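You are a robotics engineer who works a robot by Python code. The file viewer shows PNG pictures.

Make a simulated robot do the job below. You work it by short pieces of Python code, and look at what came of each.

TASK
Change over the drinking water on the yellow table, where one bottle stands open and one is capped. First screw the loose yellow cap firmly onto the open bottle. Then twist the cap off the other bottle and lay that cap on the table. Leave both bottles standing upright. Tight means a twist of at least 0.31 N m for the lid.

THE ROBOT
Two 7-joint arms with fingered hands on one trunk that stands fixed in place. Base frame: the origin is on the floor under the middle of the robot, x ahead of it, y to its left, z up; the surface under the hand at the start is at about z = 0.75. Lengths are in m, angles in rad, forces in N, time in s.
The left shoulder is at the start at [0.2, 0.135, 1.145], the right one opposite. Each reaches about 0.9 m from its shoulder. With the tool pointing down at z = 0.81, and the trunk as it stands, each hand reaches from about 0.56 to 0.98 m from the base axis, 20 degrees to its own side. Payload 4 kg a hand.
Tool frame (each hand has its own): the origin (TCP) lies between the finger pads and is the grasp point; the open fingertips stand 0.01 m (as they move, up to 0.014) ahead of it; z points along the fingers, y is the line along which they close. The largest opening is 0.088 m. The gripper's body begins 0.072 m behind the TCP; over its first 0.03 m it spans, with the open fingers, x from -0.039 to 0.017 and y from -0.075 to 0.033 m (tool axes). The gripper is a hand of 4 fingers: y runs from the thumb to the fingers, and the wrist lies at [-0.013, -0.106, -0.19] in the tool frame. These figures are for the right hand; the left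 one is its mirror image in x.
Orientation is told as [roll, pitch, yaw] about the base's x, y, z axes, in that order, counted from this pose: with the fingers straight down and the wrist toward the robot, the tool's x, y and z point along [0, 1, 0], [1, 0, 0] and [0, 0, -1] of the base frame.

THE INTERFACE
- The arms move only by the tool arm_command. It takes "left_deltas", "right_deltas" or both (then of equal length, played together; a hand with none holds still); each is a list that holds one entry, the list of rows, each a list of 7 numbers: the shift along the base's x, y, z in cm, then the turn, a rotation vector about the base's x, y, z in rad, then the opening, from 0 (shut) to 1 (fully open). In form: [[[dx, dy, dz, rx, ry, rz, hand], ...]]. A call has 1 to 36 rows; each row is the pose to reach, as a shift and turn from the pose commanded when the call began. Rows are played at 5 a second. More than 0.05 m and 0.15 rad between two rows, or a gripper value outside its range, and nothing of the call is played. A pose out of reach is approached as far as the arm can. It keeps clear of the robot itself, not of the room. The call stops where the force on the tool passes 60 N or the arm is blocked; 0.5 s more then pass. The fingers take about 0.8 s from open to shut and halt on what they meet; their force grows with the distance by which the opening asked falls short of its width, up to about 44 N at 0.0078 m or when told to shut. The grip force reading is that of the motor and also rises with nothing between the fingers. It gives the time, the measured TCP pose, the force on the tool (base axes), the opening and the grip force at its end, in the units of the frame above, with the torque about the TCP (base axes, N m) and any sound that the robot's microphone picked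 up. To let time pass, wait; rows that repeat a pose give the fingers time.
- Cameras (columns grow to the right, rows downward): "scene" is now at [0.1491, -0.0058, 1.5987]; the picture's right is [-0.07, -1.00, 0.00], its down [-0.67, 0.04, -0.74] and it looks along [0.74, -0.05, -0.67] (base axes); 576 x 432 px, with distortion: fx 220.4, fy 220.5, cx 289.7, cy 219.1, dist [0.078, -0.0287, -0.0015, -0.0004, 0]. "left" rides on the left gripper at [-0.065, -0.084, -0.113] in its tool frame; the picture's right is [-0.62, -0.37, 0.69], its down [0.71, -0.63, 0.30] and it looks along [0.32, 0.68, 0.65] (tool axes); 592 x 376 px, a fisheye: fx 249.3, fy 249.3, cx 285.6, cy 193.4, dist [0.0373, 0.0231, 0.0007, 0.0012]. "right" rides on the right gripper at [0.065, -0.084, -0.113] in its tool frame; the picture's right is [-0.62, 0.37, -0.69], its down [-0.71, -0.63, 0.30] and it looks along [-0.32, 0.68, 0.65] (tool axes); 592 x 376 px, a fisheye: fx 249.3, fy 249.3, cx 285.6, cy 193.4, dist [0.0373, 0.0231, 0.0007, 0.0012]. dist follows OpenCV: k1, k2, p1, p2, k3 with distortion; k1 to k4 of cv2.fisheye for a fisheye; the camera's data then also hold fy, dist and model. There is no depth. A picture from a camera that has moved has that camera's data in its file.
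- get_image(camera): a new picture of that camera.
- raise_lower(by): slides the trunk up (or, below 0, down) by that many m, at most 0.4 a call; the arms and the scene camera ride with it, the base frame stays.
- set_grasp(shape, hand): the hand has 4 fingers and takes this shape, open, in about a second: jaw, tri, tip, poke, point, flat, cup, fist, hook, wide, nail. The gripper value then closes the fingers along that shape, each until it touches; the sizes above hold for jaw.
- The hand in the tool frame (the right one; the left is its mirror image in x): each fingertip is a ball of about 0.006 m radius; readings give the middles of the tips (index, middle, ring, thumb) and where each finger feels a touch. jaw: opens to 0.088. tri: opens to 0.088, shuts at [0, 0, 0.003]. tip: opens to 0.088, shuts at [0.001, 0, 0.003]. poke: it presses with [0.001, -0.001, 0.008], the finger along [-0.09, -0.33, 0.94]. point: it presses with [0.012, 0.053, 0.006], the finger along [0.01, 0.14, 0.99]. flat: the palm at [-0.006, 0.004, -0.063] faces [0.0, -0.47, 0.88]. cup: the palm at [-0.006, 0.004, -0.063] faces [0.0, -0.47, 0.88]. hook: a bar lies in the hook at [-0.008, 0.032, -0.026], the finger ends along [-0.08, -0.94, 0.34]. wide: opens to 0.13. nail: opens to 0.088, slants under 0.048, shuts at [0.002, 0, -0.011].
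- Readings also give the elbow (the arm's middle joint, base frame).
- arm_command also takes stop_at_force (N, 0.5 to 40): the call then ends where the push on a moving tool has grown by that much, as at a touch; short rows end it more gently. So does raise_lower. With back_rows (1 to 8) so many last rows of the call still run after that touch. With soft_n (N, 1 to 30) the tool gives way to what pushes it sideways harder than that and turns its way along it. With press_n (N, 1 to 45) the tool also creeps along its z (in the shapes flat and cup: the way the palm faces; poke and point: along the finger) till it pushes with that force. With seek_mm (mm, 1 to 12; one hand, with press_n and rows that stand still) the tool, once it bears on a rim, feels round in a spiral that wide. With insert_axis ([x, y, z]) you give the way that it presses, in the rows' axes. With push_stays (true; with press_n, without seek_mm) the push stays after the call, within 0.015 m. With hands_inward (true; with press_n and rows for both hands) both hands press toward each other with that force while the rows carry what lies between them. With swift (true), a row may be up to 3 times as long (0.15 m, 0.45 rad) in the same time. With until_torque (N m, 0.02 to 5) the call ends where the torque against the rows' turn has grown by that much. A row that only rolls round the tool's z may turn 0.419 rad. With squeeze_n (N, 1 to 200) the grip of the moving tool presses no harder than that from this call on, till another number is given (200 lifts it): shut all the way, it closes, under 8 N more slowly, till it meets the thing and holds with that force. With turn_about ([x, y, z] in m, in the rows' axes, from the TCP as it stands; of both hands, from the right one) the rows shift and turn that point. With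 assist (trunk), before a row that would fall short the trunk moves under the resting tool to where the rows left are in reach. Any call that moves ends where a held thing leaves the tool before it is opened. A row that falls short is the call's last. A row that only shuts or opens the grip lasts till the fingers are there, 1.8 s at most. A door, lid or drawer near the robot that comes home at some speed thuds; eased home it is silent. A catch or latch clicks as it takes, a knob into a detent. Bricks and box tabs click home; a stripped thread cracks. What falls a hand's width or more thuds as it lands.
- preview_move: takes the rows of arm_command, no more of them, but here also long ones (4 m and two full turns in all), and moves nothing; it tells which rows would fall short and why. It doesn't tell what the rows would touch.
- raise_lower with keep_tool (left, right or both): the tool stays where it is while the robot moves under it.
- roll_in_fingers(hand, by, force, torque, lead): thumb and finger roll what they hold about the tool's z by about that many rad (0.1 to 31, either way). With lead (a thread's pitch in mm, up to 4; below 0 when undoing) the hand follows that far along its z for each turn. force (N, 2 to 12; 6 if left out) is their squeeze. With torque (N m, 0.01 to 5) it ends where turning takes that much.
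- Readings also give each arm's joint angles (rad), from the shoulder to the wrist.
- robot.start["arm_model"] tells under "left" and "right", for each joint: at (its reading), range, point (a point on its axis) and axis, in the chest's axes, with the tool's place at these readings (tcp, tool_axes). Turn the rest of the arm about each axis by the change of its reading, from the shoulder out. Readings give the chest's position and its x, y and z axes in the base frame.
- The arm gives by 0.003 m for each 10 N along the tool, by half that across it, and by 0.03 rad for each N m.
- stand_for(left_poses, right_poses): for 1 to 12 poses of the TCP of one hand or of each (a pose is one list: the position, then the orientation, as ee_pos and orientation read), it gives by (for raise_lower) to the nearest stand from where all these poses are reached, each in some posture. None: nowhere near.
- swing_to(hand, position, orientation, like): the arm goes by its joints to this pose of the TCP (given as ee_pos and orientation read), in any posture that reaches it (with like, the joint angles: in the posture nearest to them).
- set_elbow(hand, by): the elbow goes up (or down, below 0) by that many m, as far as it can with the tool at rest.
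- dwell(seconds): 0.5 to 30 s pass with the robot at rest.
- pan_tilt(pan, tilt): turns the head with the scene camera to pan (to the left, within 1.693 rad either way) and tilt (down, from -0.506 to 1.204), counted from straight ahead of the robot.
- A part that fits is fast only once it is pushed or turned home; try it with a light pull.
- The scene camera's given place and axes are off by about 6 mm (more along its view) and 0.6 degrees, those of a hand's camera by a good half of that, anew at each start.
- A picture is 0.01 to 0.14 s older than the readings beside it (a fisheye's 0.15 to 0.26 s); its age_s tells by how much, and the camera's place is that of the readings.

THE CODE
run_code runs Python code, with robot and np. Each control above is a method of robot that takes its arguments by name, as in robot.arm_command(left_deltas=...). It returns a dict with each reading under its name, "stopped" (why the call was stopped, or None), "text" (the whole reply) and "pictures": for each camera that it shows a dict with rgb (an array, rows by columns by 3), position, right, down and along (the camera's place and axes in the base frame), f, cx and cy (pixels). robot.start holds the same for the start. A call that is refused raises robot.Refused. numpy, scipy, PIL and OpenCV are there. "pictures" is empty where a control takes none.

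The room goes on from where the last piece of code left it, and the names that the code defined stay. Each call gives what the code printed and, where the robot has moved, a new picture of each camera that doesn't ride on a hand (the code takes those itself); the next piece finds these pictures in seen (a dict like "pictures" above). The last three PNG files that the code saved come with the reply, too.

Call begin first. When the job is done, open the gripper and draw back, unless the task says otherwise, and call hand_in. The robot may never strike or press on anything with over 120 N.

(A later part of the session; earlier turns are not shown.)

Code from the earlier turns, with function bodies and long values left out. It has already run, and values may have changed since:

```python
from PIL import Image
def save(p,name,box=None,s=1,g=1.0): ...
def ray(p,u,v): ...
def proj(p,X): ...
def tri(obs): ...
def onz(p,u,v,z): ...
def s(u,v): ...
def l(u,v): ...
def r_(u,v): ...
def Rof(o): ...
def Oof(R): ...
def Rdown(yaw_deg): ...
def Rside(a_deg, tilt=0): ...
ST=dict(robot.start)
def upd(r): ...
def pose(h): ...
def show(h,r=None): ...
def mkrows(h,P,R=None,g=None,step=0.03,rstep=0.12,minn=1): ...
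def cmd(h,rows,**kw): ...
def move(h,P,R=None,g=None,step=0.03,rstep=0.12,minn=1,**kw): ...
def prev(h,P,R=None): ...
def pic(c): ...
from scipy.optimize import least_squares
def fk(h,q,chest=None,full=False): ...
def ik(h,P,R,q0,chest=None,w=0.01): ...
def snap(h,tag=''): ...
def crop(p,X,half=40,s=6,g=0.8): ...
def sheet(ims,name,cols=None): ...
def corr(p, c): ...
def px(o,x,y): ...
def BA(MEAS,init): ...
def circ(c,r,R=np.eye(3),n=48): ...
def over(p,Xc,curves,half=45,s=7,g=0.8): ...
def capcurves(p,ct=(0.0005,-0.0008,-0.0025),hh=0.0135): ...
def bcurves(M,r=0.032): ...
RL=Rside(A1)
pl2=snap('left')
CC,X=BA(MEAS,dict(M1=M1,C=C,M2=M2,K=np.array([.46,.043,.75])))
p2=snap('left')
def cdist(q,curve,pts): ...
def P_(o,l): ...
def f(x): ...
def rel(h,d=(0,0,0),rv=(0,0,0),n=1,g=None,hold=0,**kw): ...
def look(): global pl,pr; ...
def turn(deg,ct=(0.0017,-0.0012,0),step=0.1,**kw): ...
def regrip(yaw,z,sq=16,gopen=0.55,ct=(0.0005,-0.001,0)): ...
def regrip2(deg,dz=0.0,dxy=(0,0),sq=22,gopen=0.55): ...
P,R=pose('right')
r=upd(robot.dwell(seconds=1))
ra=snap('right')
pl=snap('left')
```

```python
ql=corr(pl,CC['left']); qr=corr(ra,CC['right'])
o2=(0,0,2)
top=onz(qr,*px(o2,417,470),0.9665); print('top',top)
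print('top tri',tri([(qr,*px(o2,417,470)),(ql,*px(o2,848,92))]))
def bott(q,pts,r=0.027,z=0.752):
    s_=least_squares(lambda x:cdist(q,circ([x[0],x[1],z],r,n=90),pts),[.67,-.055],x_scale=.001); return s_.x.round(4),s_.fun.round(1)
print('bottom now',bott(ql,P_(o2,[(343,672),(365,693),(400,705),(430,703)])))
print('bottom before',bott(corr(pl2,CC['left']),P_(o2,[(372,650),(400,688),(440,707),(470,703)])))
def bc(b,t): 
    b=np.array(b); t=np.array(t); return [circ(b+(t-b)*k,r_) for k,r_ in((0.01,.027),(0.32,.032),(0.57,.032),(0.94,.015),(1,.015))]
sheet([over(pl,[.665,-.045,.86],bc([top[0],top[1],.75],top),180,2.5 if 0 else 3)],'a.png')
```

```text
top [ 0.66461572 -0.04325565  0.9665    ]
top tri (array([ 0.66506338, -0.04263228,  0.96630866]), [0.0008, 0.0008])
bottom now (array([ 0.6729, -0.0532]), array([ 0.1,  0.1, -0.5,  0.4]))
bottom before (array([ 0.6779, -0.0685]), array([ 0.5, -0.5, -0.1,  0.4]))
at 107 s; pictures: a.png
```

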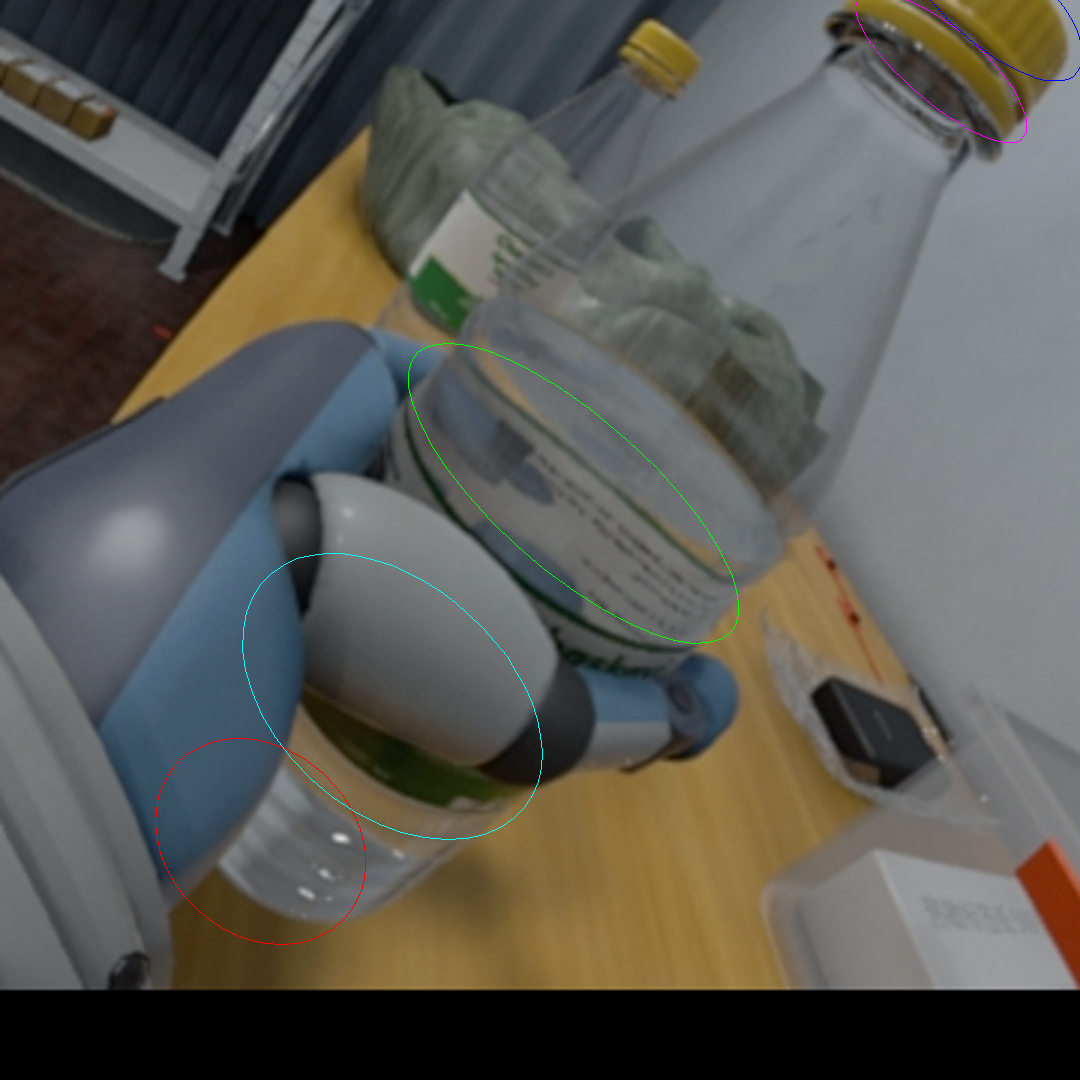

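```python
move('right',[0.665,-0.043,1.0],Rdown(70),g=0.55)
rb=snap('right')
def yellowfit(p,c0,show_=True):
    q=corr(p,CC[p['hand']])
    return over(p,c0,[circ(np.array(c0)-[0,0,.001],.0148),circ(np.array(c0)-[0,0,.0125],.015)],40,8)
sheet([yellowfit(p,[0.665,-0.043,0.9665]) for p in(ra,rb)],'a.png')
```

```text
right t 109.3 pos [0.6648, -0.0435, 0.9995] ori [ 0.1 -0.3 70. ] F [-1.0, -0.5, 0.3] T [-0.01, -0.02, -0.01] open 0.0476 grip 0.1 stopped None
at 109 s; pictures: scene, a.png
```

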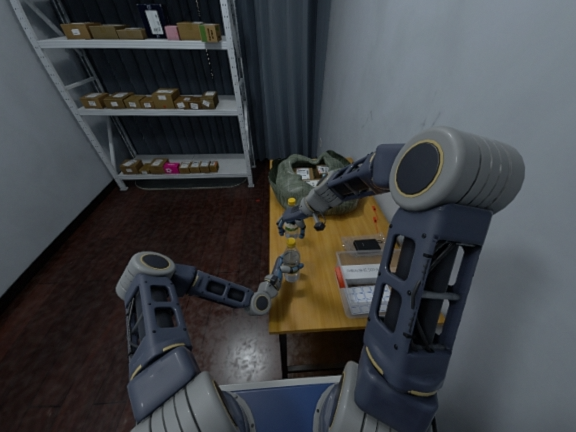

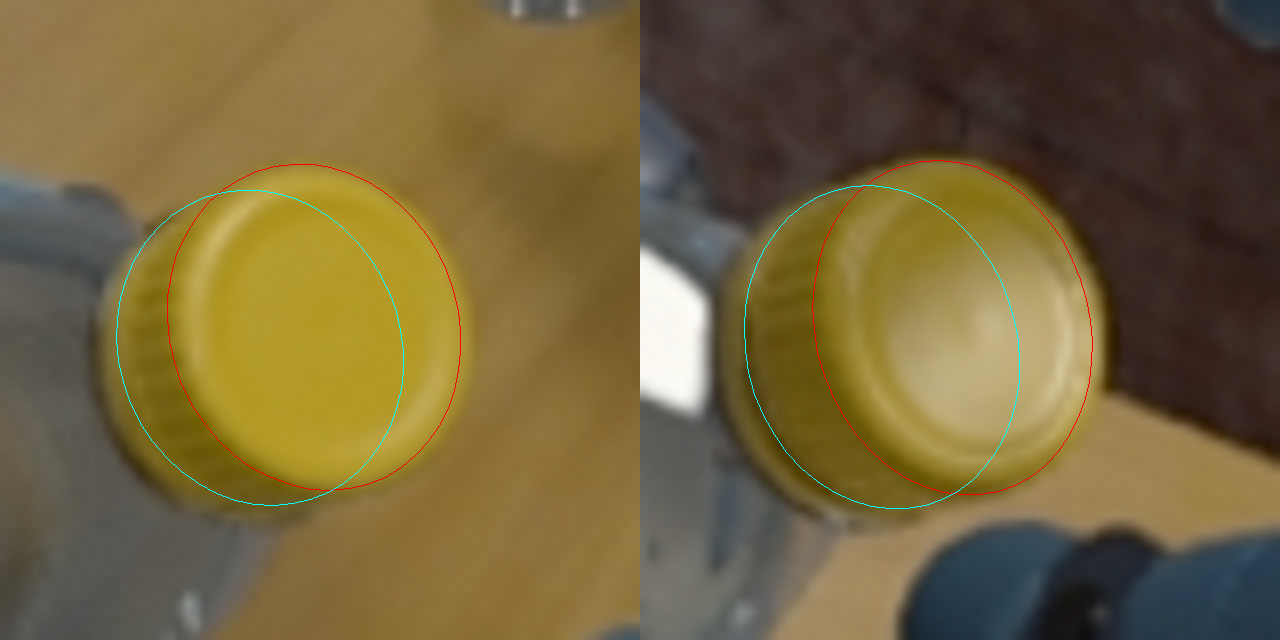

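```python
rel('right',(0,0.0005,-0.036),n=6,hold=1)
rel('right',g=0.42,n=1)
r=rel('right',g=0.0,n=4,squeeze_n=10); print(ST['right_fingertips'],r.get('right_touch'),r.get('right_mean force'),r.get('left_mean force'))
r=rel('right',g=0.0,n=4,squeeze_n=28); print(ST['right_fingertips'],r.get('right_touch'),r.get('right_mean force'),r.get('left_mean force'))
look()
```

```text
right t 110.9 pos [0.6662, -0.0429, 0.9647] ori [ 0.1 -0.3 69.8] F [0.5, 0.1, 1.2] T [0.0, 0.06, -0.01] open 0.0476 grip 0.0 stopped None
right t 112.0 pos [0.6662, -0.043, 0.9647] ori [ 0.1 -0.3 69.8] F [-0.7, 0.5, 0.5] T [-0.01, -0.04, 0.0] open 0.0356 grip 0.0 stopped None
right t 113.9 pos [0.6663, -0.043, 0.9645] ori [ 0.1 -0.3 69.8] F [0.7, -0.4, 0.2] T [-0.01, 0.0, 0.02] open 0.0259 grip 9.9 stopped None
[[0.0068, 0.0195, 0.0035], [-0.0071, 0.018, 0.0024], [-0.0207, -0.0051, -0.0531], [-0.0001, -0.0182, 0.0016]] [[0.0066, 0.0155, 0.0027], [-0.0054, 0.015, 0.0023], None, [0.0008, -0.0151, 0.0019]] [0.22, 0.26, 0.02] [-0.09, -0.11, 0.15]
right t 114.8 pos [0.6663, -0.0428, 0.9644] ori [ 0.1 -0.3 69.8] F [0.5, -1.0, 0.3] T [0.02, 0.02, 0.02] open 0.0202 grip 28.1 stopped None
[[0.0077, 0.0185, 0.0042], [-0.0085, 0.0165, 0.0023], [-0.021, -0.0036, -0.055], [-0.0003, -0.0182, 0.0019]] [[0.0072, 0.0145, 0.0032], [-0.0067, 0.0139, 0.003], None, [-0.0008, -0.0144, 0.0023]] [0.41, 0.05, 0.24] [-0.49, -0.25, 0.08]
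at 115 s; pictures: scene, a.png
```

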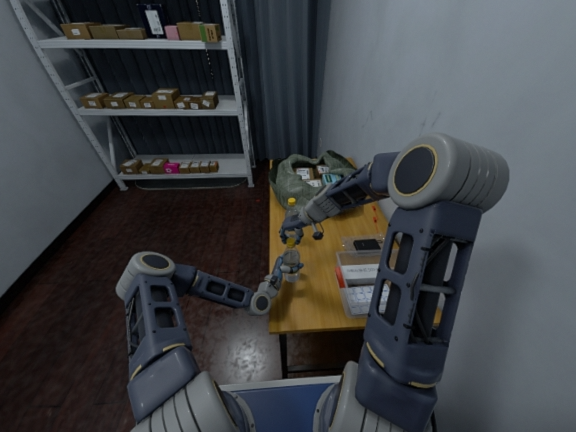

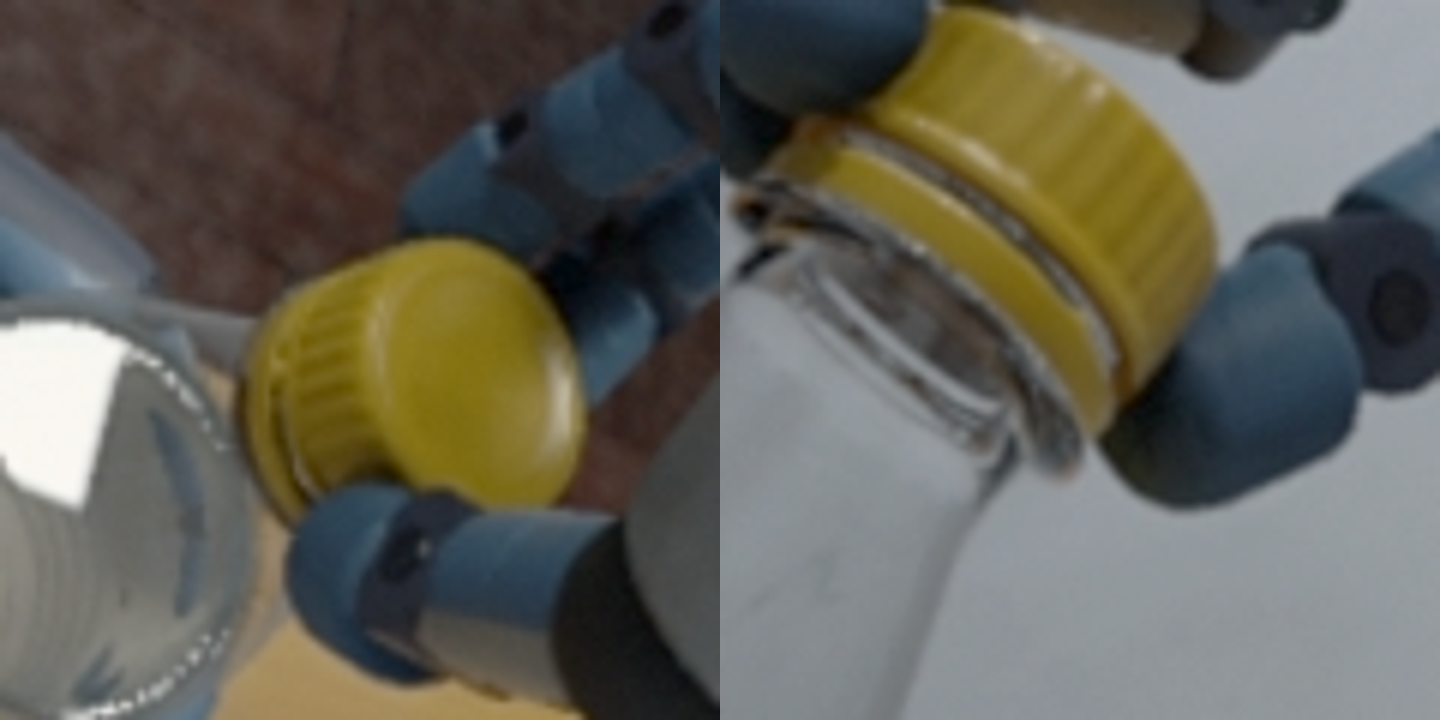

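```python
def extra(r):
    t=r['text'].splitlines(); i=[k for k,l_ in enumerate(t) if l_.startswith('head pan')][0]; return t[i+1:]+[l_ for l_ in t if 'sound' in l_ or 'heard' in l_]
last=0
for i in range(10):
    r=cmd('right',[[0,0,0,0,0,-0.03,0]]*3)
    T=ST['right_torque'][2]
    print(i,np.degrees(ST['right_orientation'][2]).round(1),ST['right_torque'],r.get('right_mean force'),ST['left_torque'],ST['right_opening'],ST['left_opening'],r.get('right_touch'),extra(r))
    if T>0.40 or r['stopped'] or T<last-0.1: break
    last=max(last,T)
for i in range(2):
    r=upd(robot.dwell(seconds=0.5)); print(ST['right_torque'],ST['left_torque'],extra(r))
look()
```

```text
0 68.4 [0.02, 0.0, 0.02] [-0.05, -0.23, -0.24] [-0.16, -0.06, 0.01] 0.0205 0.0377 [[0.0066, 0.0143, 0.0034], [-0.0069, 0.0131, 0.0028], None, [0.0007, -0.0153, 0.0014]] []
1 66.6 [0.01, -0.03, 0.03] [0.7, -0.24, 0.05] [-0.15, -0.1, 0.01] 0.0194 0.0377 [[0.0085, 0.0154, 0.003], [-0.0067, 0.0132, 0.0035], None, [0.0, -0.0149, 0.0027]] []
2 65.0 [-0.01, -0.01, 0.02] [0.62, -0.23, -0.16] [-0.16, -0.12, 0.0] 0.0191 0.0377 [[0.0098, 0.0146, 0.0034], [-0.0054, 0.0127, 0.0028], None, [0.0001, -0.0153, 0.0028]] []
3 63.4 [0.0, 0.03, 0.16] [1.08, -0.32, -0.47] [-0.11, -0.17, -0.15] 0.02 0.0377 [[0.0006, 0.0149, 0.0027], [-0.0059, 0.0124, 0.0015], None, [0.0011, -0.0161, 0.0015]] []
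4 61.6 [0.0, 0.01, 0.04] [2.72, -0.33, -0.06] [-0.14, -0.33, 0.06] 0.0198 0.0382 [[0.0062, 0.0163, 0.0045], [-0.0047, 0.011, 0.0041], None, [0.0033, -0.0127, 0.0015]] []
[0.0, 0.03, -0.13] [-0.13, -0.5, 0.31] []
[-0.01, -0.03, -0.08] [-0.15, -0.39, 0.2] []
at 120 s; pictures: scene, a.png
```

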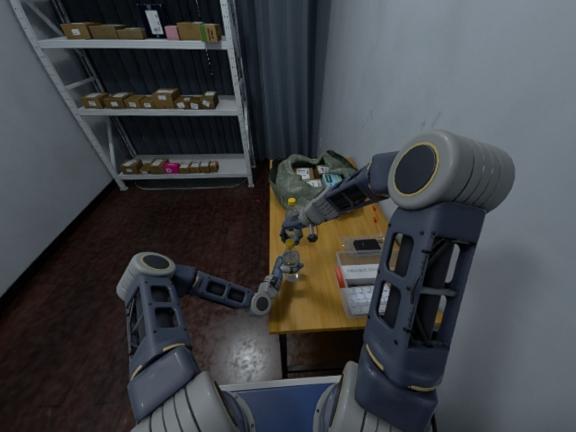

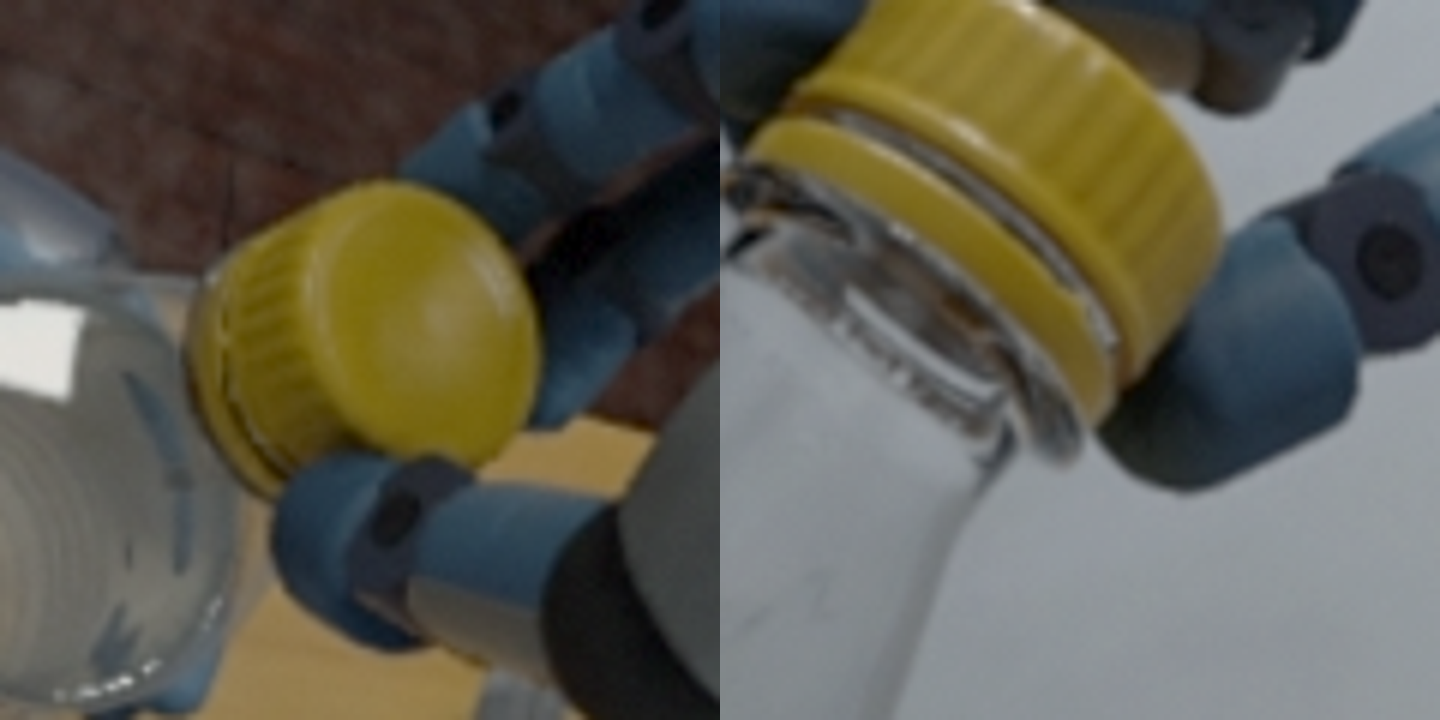

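```python
print(r['text'])
r=rel('right',g=0.55,n=2,hold=2); show('left'); print(ST['right_fingertips'],ST['left_fingertips'],r.get('left_touch'))
look()
```

```text
clock: 120.4
left_ee_pos: [0.6744, -0.071, 0.8489]
left_orientation: [-1.575, -0.015, 0.315]
left_contact_force: [-4.3, 0.1, 0.4]
left_mean force: [-3.59, 0.56, 0.57]
left_torque: [-0.15, -0.39, 0.2]
left_opening: 0.0381
left_grasp_force: 30.1
left_shape: jaw
left_fingertips: [[-0.0038, 0.0231, 0.0024], [0.0085, 0.02, 0.0009], [0.0229, 0.0244, -0.0011], [-0.0005, -0.027, 0.001]]
left_touch: [[-0.0064, 0.0291, -0.0379], [0.0093, 0.0208, -0.0054], [0.0235, 0.0233, -0.0054], [0.0, -0.0301, -0.0189]]
left_joint angles: [0.646, 1.616, 0.792, 2.117, -0.848, -1.159, 0.677]
left_elbow: [0.506, 0.3304, 1.0373]
right_ee_pos: [0.6653, -0.0442, 0.9635]
right_orientation: [0.001, 0.002, 1.068]
right_contact_force: [1.8, -0.4, -0.6]
right_mean force: [4.22, -0.46, -0.21]
right_torque: [-0.01, -0.03, -0.08]
right_opening: 0.0182
right_grasp_force: 28.2
right_shape: tri
right_fingertips: [[0.0085, 0.0207, 0.0037], [-0.0078, 0.0104, 0.0019], [-0.021, -0.0036, -0.055], [0.0015, -0.0155, 0.0015]]
right_touch: [[0.0078, 0.0167, 0.0024], [-0.0049, 0.0086, 0.0039], -, [0.0034, -0.0132, 0.0015]]
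right_joint angles: [0.504, 0.546, 0.618, 2.0, 0.639, 0.433, -1.628]
right_elbow: [0.3965, -0.2194, 1.3696]
trunk travel left (down, up): [-0.532, 0.238]
chest position: [0.2016, -0.0001, 1.0762]
chest axes: [[1.0, 0.0, -0.0017], [0.0, 1.0, -0.0001], [0.0017, 0.0001, 1.0]]
head pan, tilt: [-0.066, 0.737]
right t 122.3 pos [0.6648, -0.0427, 0.9638] ori [ 0.2  0.1 61.5] F [0.0, -0.2, -1.4] T [0.02, 0.01, 0.0] open 0.0483 grip 0.1 stopped None
left t 122.3 pos [0.6757, -0.0705, 0.8484] ori [-89.9  -0.1  17.7] F [-0.3, 0.8, -0.5] T [-0.12, -0.03, 0.0] open 0.038 grip 30.2 stopped None
[[0.0066, 0.0307, 0.0029], [-0.008, 0.0291, 0.003], [-0.0209, -0.0061, -0.0466], [-0.0006, -0.0312, 0.0017]] [[-0.0038, 0.0231, 0.0024], [0.0092, 0.0187, 0.0017], [0.0227, 0.0234, -0.0012], [-0.0027, -0.027, 0.0017]] [[-0.0072, 0.0295, -0.0379], [0.0093, 0.0207, -0.0046], [0.0232, 0.0222, -0.0058], [-0.0014, -0.0308, -0.019]]
at 122 s; pictures: scene, a.png
```

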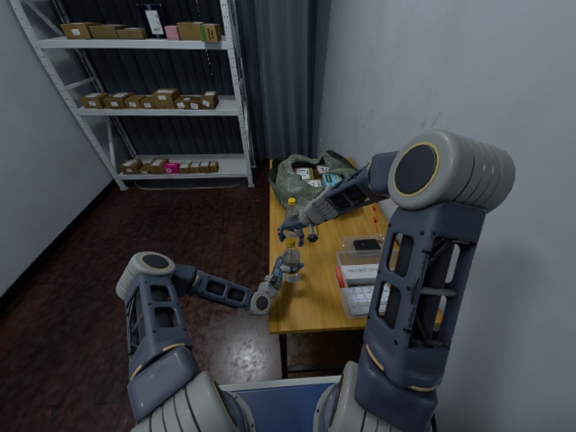

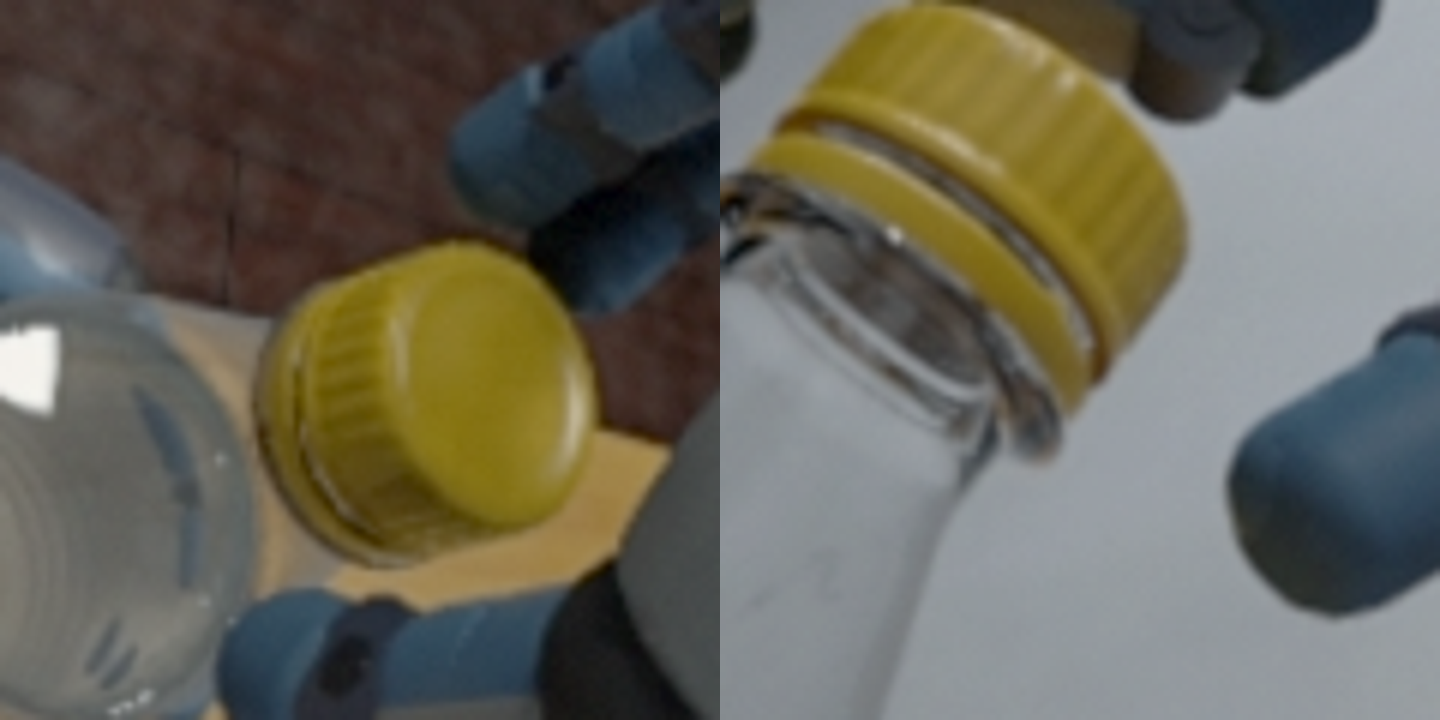

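```python
rel('right',g=0.42,n=1,squeeze_n=200)
for g in(0.30,0.25):
    r=rel('right',g=g,n=3); print(ST['right_fingertips'],r.get('right_touch'),r.get('right_mean force'))
r=upd(robot.dwell(seconds=2)); show('right'); print(ST['right_fingertips'],r.get('right_touch'),r.get('right_mean force'))
look()
```

```text
right t 123.4 pos [0.6648, -0.0427, 0.9638] ori [ 0.2  0.1 61.5] F [-0.3, -0.7, 0.0] T [0.02, -0.01, 0.03] open 0.0342 grip 0.1 stopped None
right t 124.9 pos [0.6647, -0.0427, 0.964] ori [ 0.2  0.1 61.5] F [-1.3, -0.2, 0.0] T [-0.03, -0.02, 0.0] open 0.0287 grip 3.9 stopped None
[[0.008, 0.0202, 0.0032], [-0.0072, 0.0204, 0.0023], [-0.0204, -0.0053, -0.0534], [-0.0002, -0.0214, 0.0016]] [[0.0064, 0.0152, 0.0029], None, None, [-0.0002, -0.0148, 0.0021]] [-0.09, -0.32, 0.11]
right t 126.2 pos [0.6647, -0.0427, 0.964] ori [ 0.1  0.1 61.5] F [-0.9, -0.3, 0.7] T [-0.02, -0.01, 0.0] open 0.0246 grip 11.4 stopped None
[[0.0075, 0.0178, 0.0034], [-0.0064, 0.0185, 0.0035], [-0.0207, -0.0033, -0.0545], [-0.0001, -0.0202, 0.0016]] [[0.0051, 0.0156, 0.0034], [-0.0056, 0.0149, 0.0035], None, [-0.0006, -0.0145, 0.002]] [-0.87, -0.9, 0.7]
right t 128.2 pos [0.6648, -0.0428, 0.964] ori [ 0.1  0.1 61.5] F [-0.5, -1.7, 0.2] T [-0.03, -0.01, -0.03] open 0.0228 grip 5.2 stopped None
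[[0.0076, 0.0176, 0.0031], [-0.008, 0.0178, 0.0035], [-0.0216, -0.0027, -0.0553], [-0.0005, -0.0193, 0.0024]] [[0.007, 0.015, 0.003], [-0.0064, 0.0146, 0.003], None, [0.0002, -0.0151, 0.0016]] [-0.74, -0.63, 0.47]
at 128 s; pictures: scene, a.png
```

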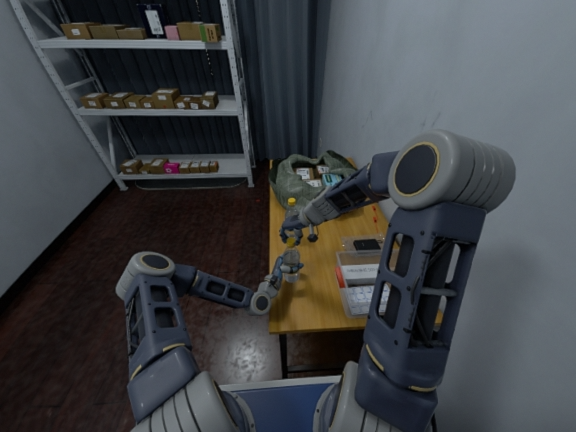

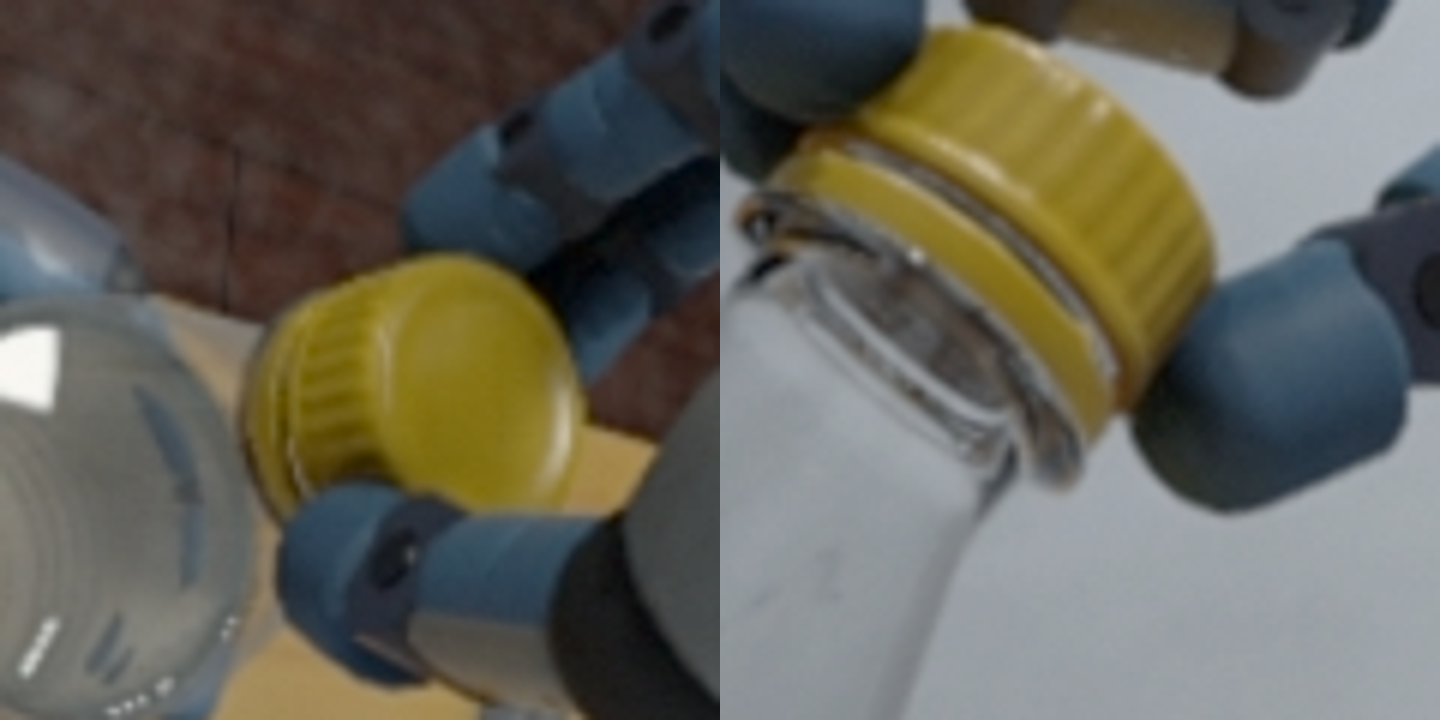

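```python
r=rel('right',g=0.17,n=3); print(ST['right_fingertips'],r.get('right_touch'),r.get('right_mean force'))
r=turn(-20,ct=(0,0,0),step=0.035,until_torque=0.36)
look()
```

```text
right t 129.5 pos [0.6649, -0.0428, 0.9636] ori [ 0.3 -0.1 61.4] F [-1.3, -0.6, 1.8] T [0.0, -0.05, -0.03] open 0.0184 grip 19.2 stopped None
[[0.0081, 0.0177, 0.003], [-0.0087, 0.0174, 0.0036], [-0.022, -0.0044, -0.0548], [0.0011, -0.0181, 0.0018]] [[0.0068, 0.0149, 0.0029], [-0.0065, 0.0141, 0.0039], None, [0.0004, -0.014, 0.0023]] [-0.97, -0.74, 0.67]
right t 132.3 pos [0.6647, -0.0423, 0.9636] ori [ 0.3 -0.2 42.2] F [-0.4, -0.5, 1.8] T [0.02, -0.04, 0.32] open 0.019 grip 22.0 stopped None
left t 132.3 pos [0.6756, -0.0706, 0.8481] ori [-90.    0.2  17.2] F [0.8, 0.5, -1.0] T [-0.26, 0.08, -0.33] open 0.0381 grip 29.8 stopped None
[[0.0092, 0.016, 0.0031], [-0.0074, 0.0186, 0.0033], [-0.022, -0.0044, -0.0548], [-0.0038, -0.0182, 0.002]] [[0.0073, 0.0139, 0.0033], [-0.0062, 0.016, 0.003], None, [-0.0026, -0.015, 0.0021]] [0.508, 0.487, 0.653, 2.114, 0.808, 0.178, -1.491] [0.3802, -0.2093, 1.3827]
[] []
at 132 s; pictures: scene, a.png
```

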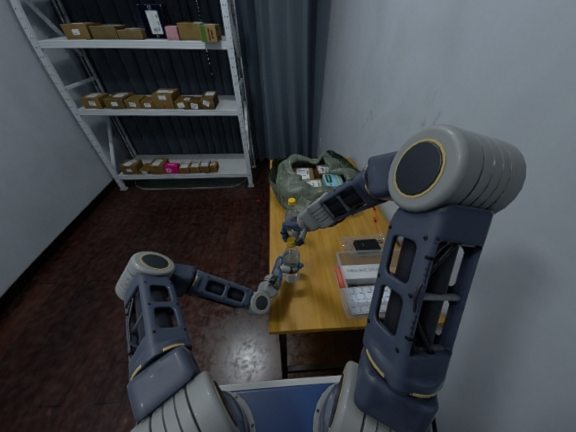

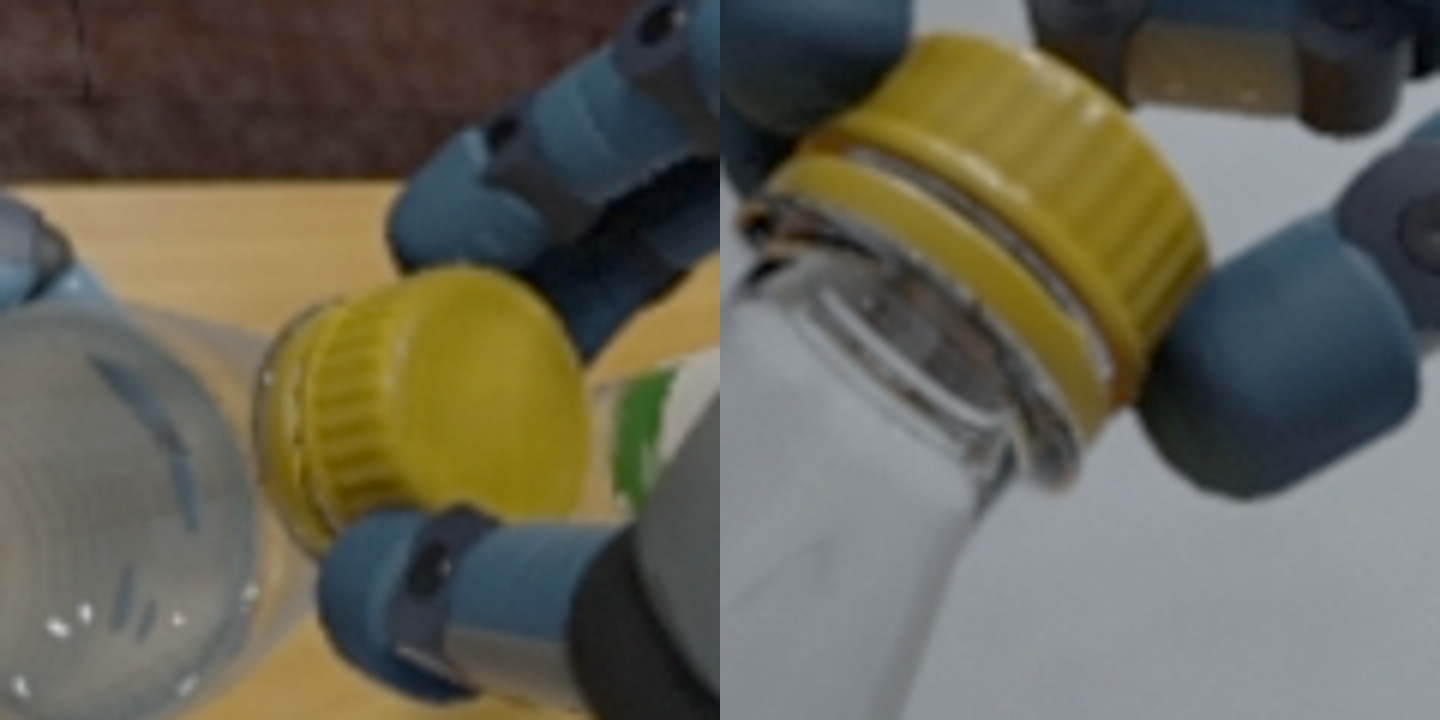

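```python
plb=pl
for i in range(4):
    r=cmd('right',[[0,0,0,0,0,-0.025,0.15],[0,0,0,0,0,-0.05,0.15]])
    T=ST['right_torque'][2]
    print(i,np.degrees(ST['right_orientation'][2]).round(1),ST['right_torque'],ST['right_contact_force'],ST['left_torque'],ST['right_opening'],ST['right_grasp_force'],r.get('right_touch'),extra(r))
    if T>0.41 or r['stopped'] or T<0.2: break
look()
sheet([Image.fromarray((255*(p['rgb']/255.)**0.7).astype(np.uint8)).crop((365,10,465,110)).resize((700,700),Image.BICUBIC) for p in(plb,pl)],'b.png')
```

```text
0 38.8 [0.01, 0.06, 0.33] [0.5, -3.4, 1.3] [-0.42, -0.09, -0.33] 0.0171 23.7 [[0.0075, 0.018, 0.0041], [-0.0077, 0.011, 0.0042], None, [0.0024, -0.0126, 0.0017]] []
1 35.6 [0.03, -0.03, 0.04] [-0.3, -4.2, 0.2] [-0.58, -0.02, -0.08] 0.0162 18.1 [[0.0061, 0.0183, 0.0036], None, None, [0.0058, -0.0084, 0.0014]] []
at 134 s; pictures: scene, a.png, b.png
```

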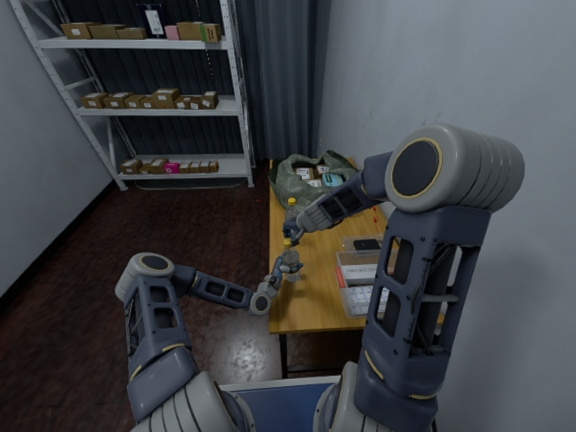

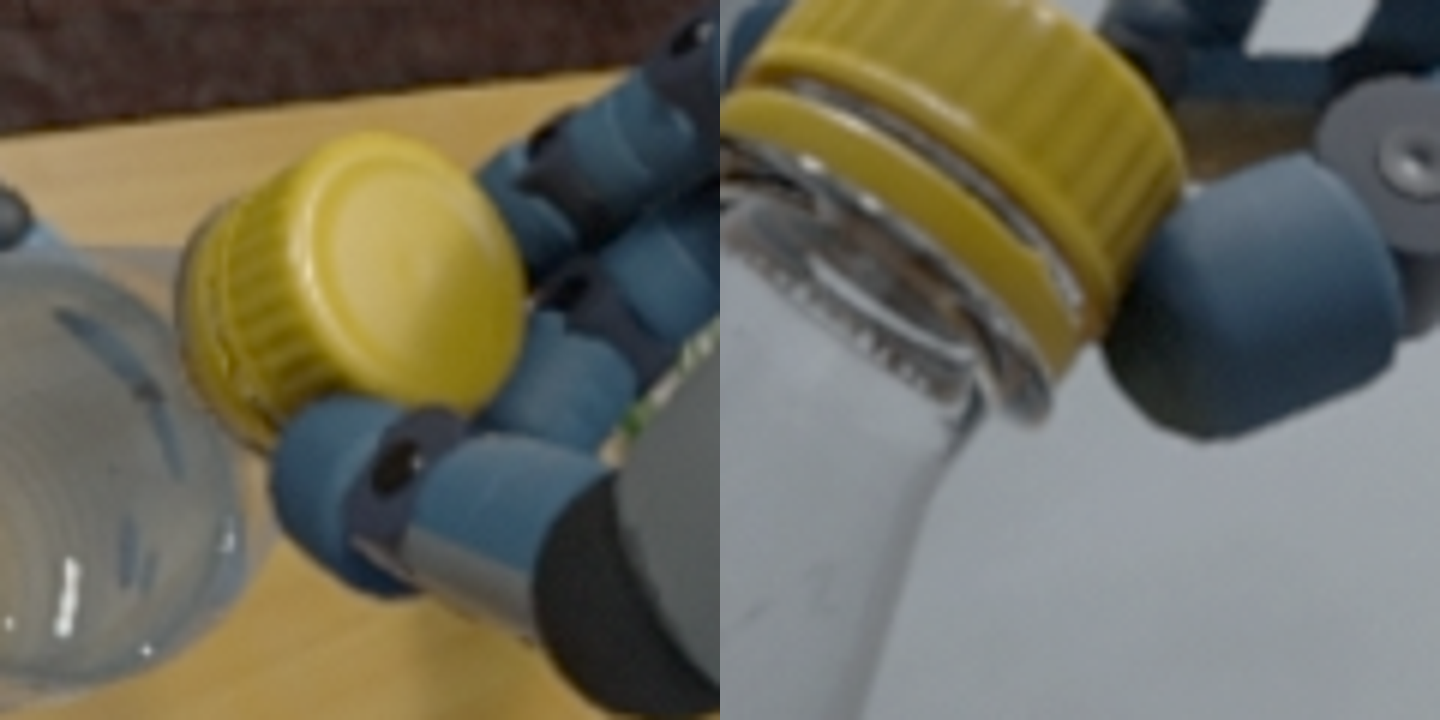

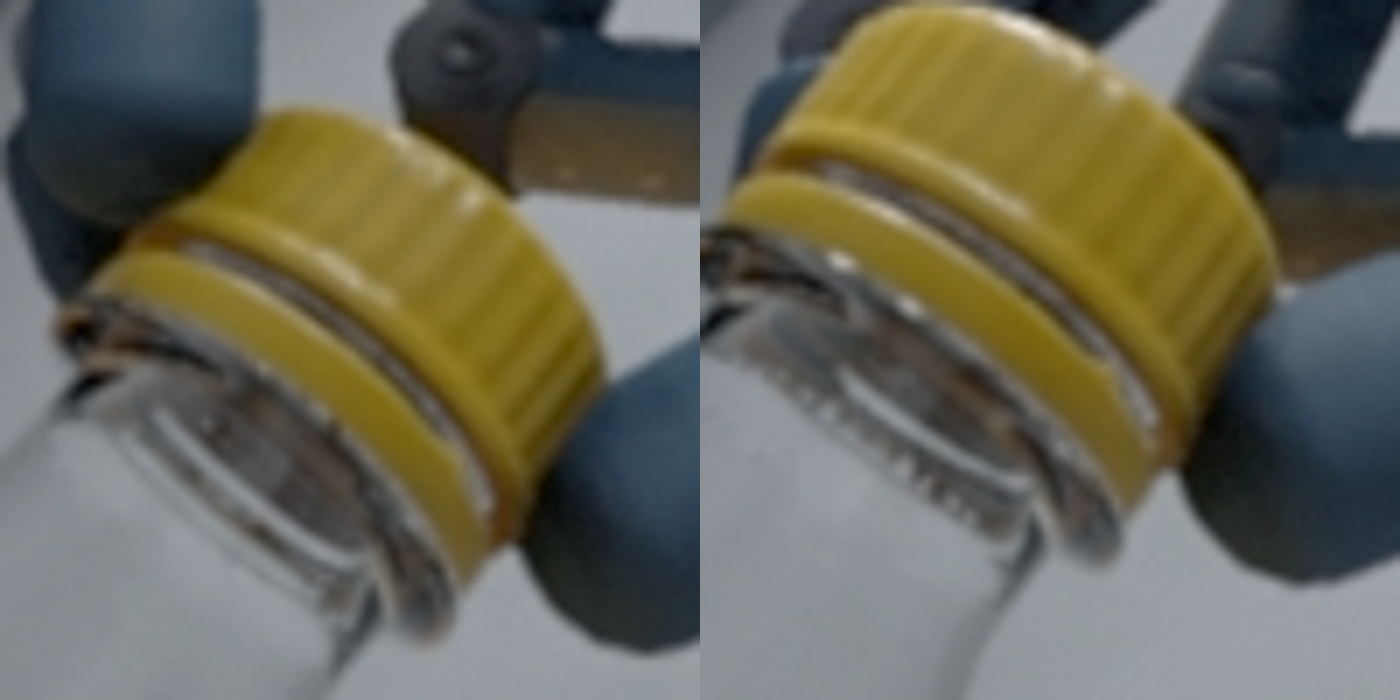

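```python
r=rel('right',g=0.7,n=2,hold=2); show('left')
rel('right',(0,0,0.07),n=5)
r=upd(robot.dwell(seconds=1)); show('left'); print(r.get('left_mean force'),r.get('left_touch'))
ra=snap('right'); pl=snap('left')
save(pl,'b.png',None,2,0.8)
sheet([yellowfit(ra,[0.665,-0.043,0.968])],'a.png')
```

```text
right t 136.2 pos [0.6656, -0.0428, 0.9641] ori [ 0.2  0.2 35.8] F [-0.6, -0.1, 0.0] T [0.0, -0.03, 0.01] open 0.0612 grip 0.0 stopped None
left t 136.2 pos [0.6733, -0.071, 0.8486] ori [-89.9  -0.2  17.7] F [-1.0, -0.1, 0.7] T [-0.12, 0.0, -0.01] open 0.0382 grip 30.1 stopped None
right t 137.6 pos [0.6638, -0.0432, 1.0348] ori [ 0.2  0.2 35.8] F [-0.2, -0.3, 0.6] T [-0.01, 0.0, 0.0] open 0.0612 grip 0.1 stopped None
left t 138.6 pos [0.6733, -0.071, 0.8486] ori [-89.9  -0.2  17.7] F [-0.5, 0.1, 0.3] T [-0.12, -0.05, 0.01] open 0.0376 grip 30.1 stopped None
[0.02, -0.08, -0.17] [[-0.0078, 0.029, -0.0377], [0.0097, 0.0203, -0.0055], [0.0234, 0.023, -0.0069], [-0.0002, -0.0306, -0.0196]]
at 139 s; pictures: scene, b.png, a.png
```

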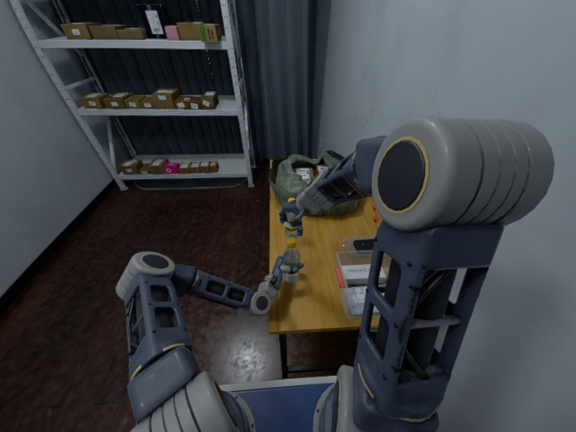

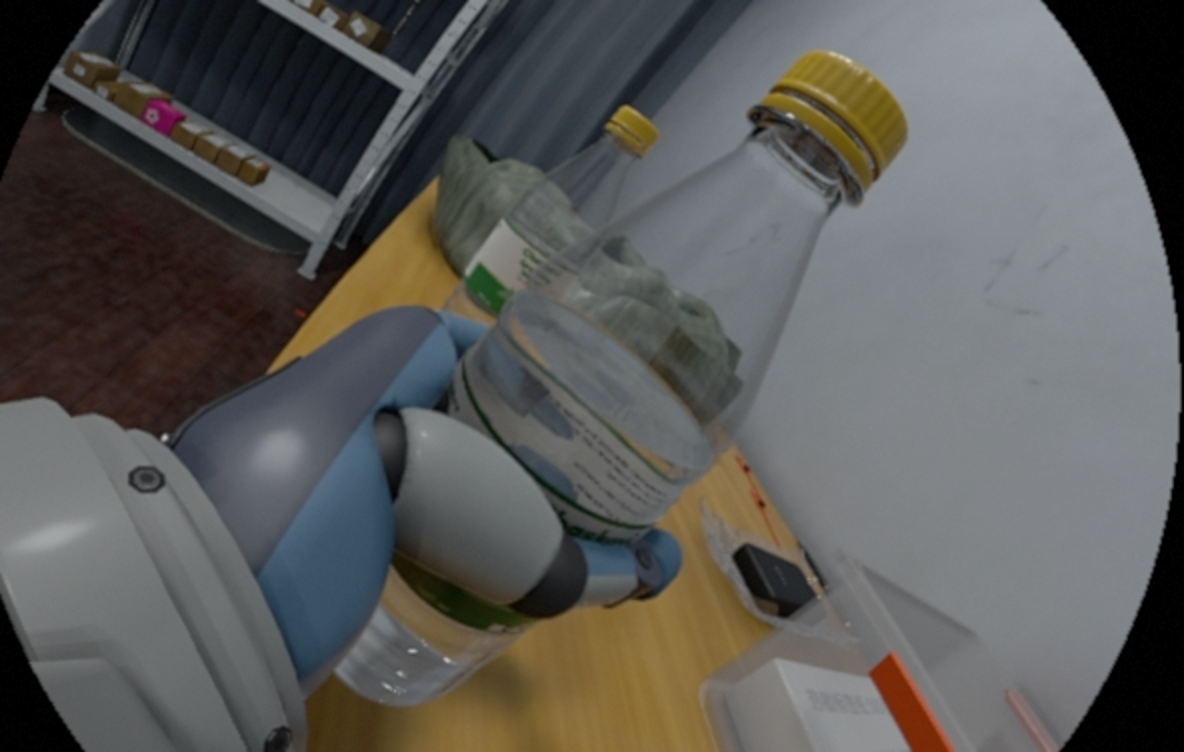

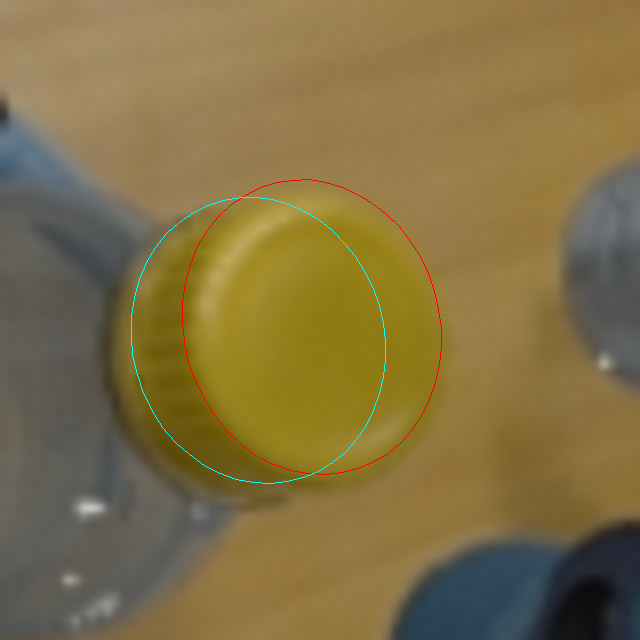

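```python
rel('left',n=3,squeeze_n=10)
rel('left',n=3,squeeze_n=3)
rows=[[0,0,0,0,0,0,g] for g in(0.5,0.6,0.7,0.8,0.9,1.0,1.0)]
r=cmd('left',rows); show('left'); print(r.get('left_touch'),extra(r))
pl=snap('left')
r=rel('left',-RL[:,2]*0.02,n=5); print(r.get('left_touch'))
r=rel('left',-RL[:,2]*0.11,n=7); print(r.get('left_touch'),extra(r))
pl2b=snap('left')
sheet([Image.fromarray(p['rgb']).crop((150,0,592,376)).resize((774,658),Image.BICUBIC) for p in(pl,pl2b)],'b.png')
```

```text
left t 140.1 pos [0.6731, -0.071, 0.8487] ori [-89.9  -0.2  17.7] F [0.3, 0.0, 0.2] T [-0.13, -0.02, -0.03] open 0.0444 grip 10.3 stopped None
left t 141.2 pos [0.6733, -0.0699, 0.8491] ori [-89.9  -0.2  17.7] F [0.1, 0.8, -1.0] T [-0.09, -0.01, -0.01] open 0.0508 grip 3.2 stopped None
left t 148.3 pos [0.6733, -0.0697, 0.8494] ori [-89.7  -0.2  17.8] F [1.3, 0.9, 0.8] T [0.01, 0.02, 0.01] open 0.0738 grip 0.1 stopped None
[[-0.0077, 0.0282, -0.0397], None, None, [-0.0041, -0.0287, -0.0461]] []
left t 150.6 pos [0.6682, -0.051, 0.8498] ori [-89.7  -0.2  17.8] F [-0.3, -0.2, -0.2] T [0.03, 0.03, -0.02] open 0.0793 grip 0.2 stopped None
None
left t 152.8 pos [0.6325, 0.0542, 0.8494] ori [-89.7  -0.2  17.8] F [-0.6, 0.0, 0.4] T [0.0, -0.01, -0.01] open 0.0814 grip 0.0 stopped None
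None []
at 154 s; pictures: scene, b.png
```

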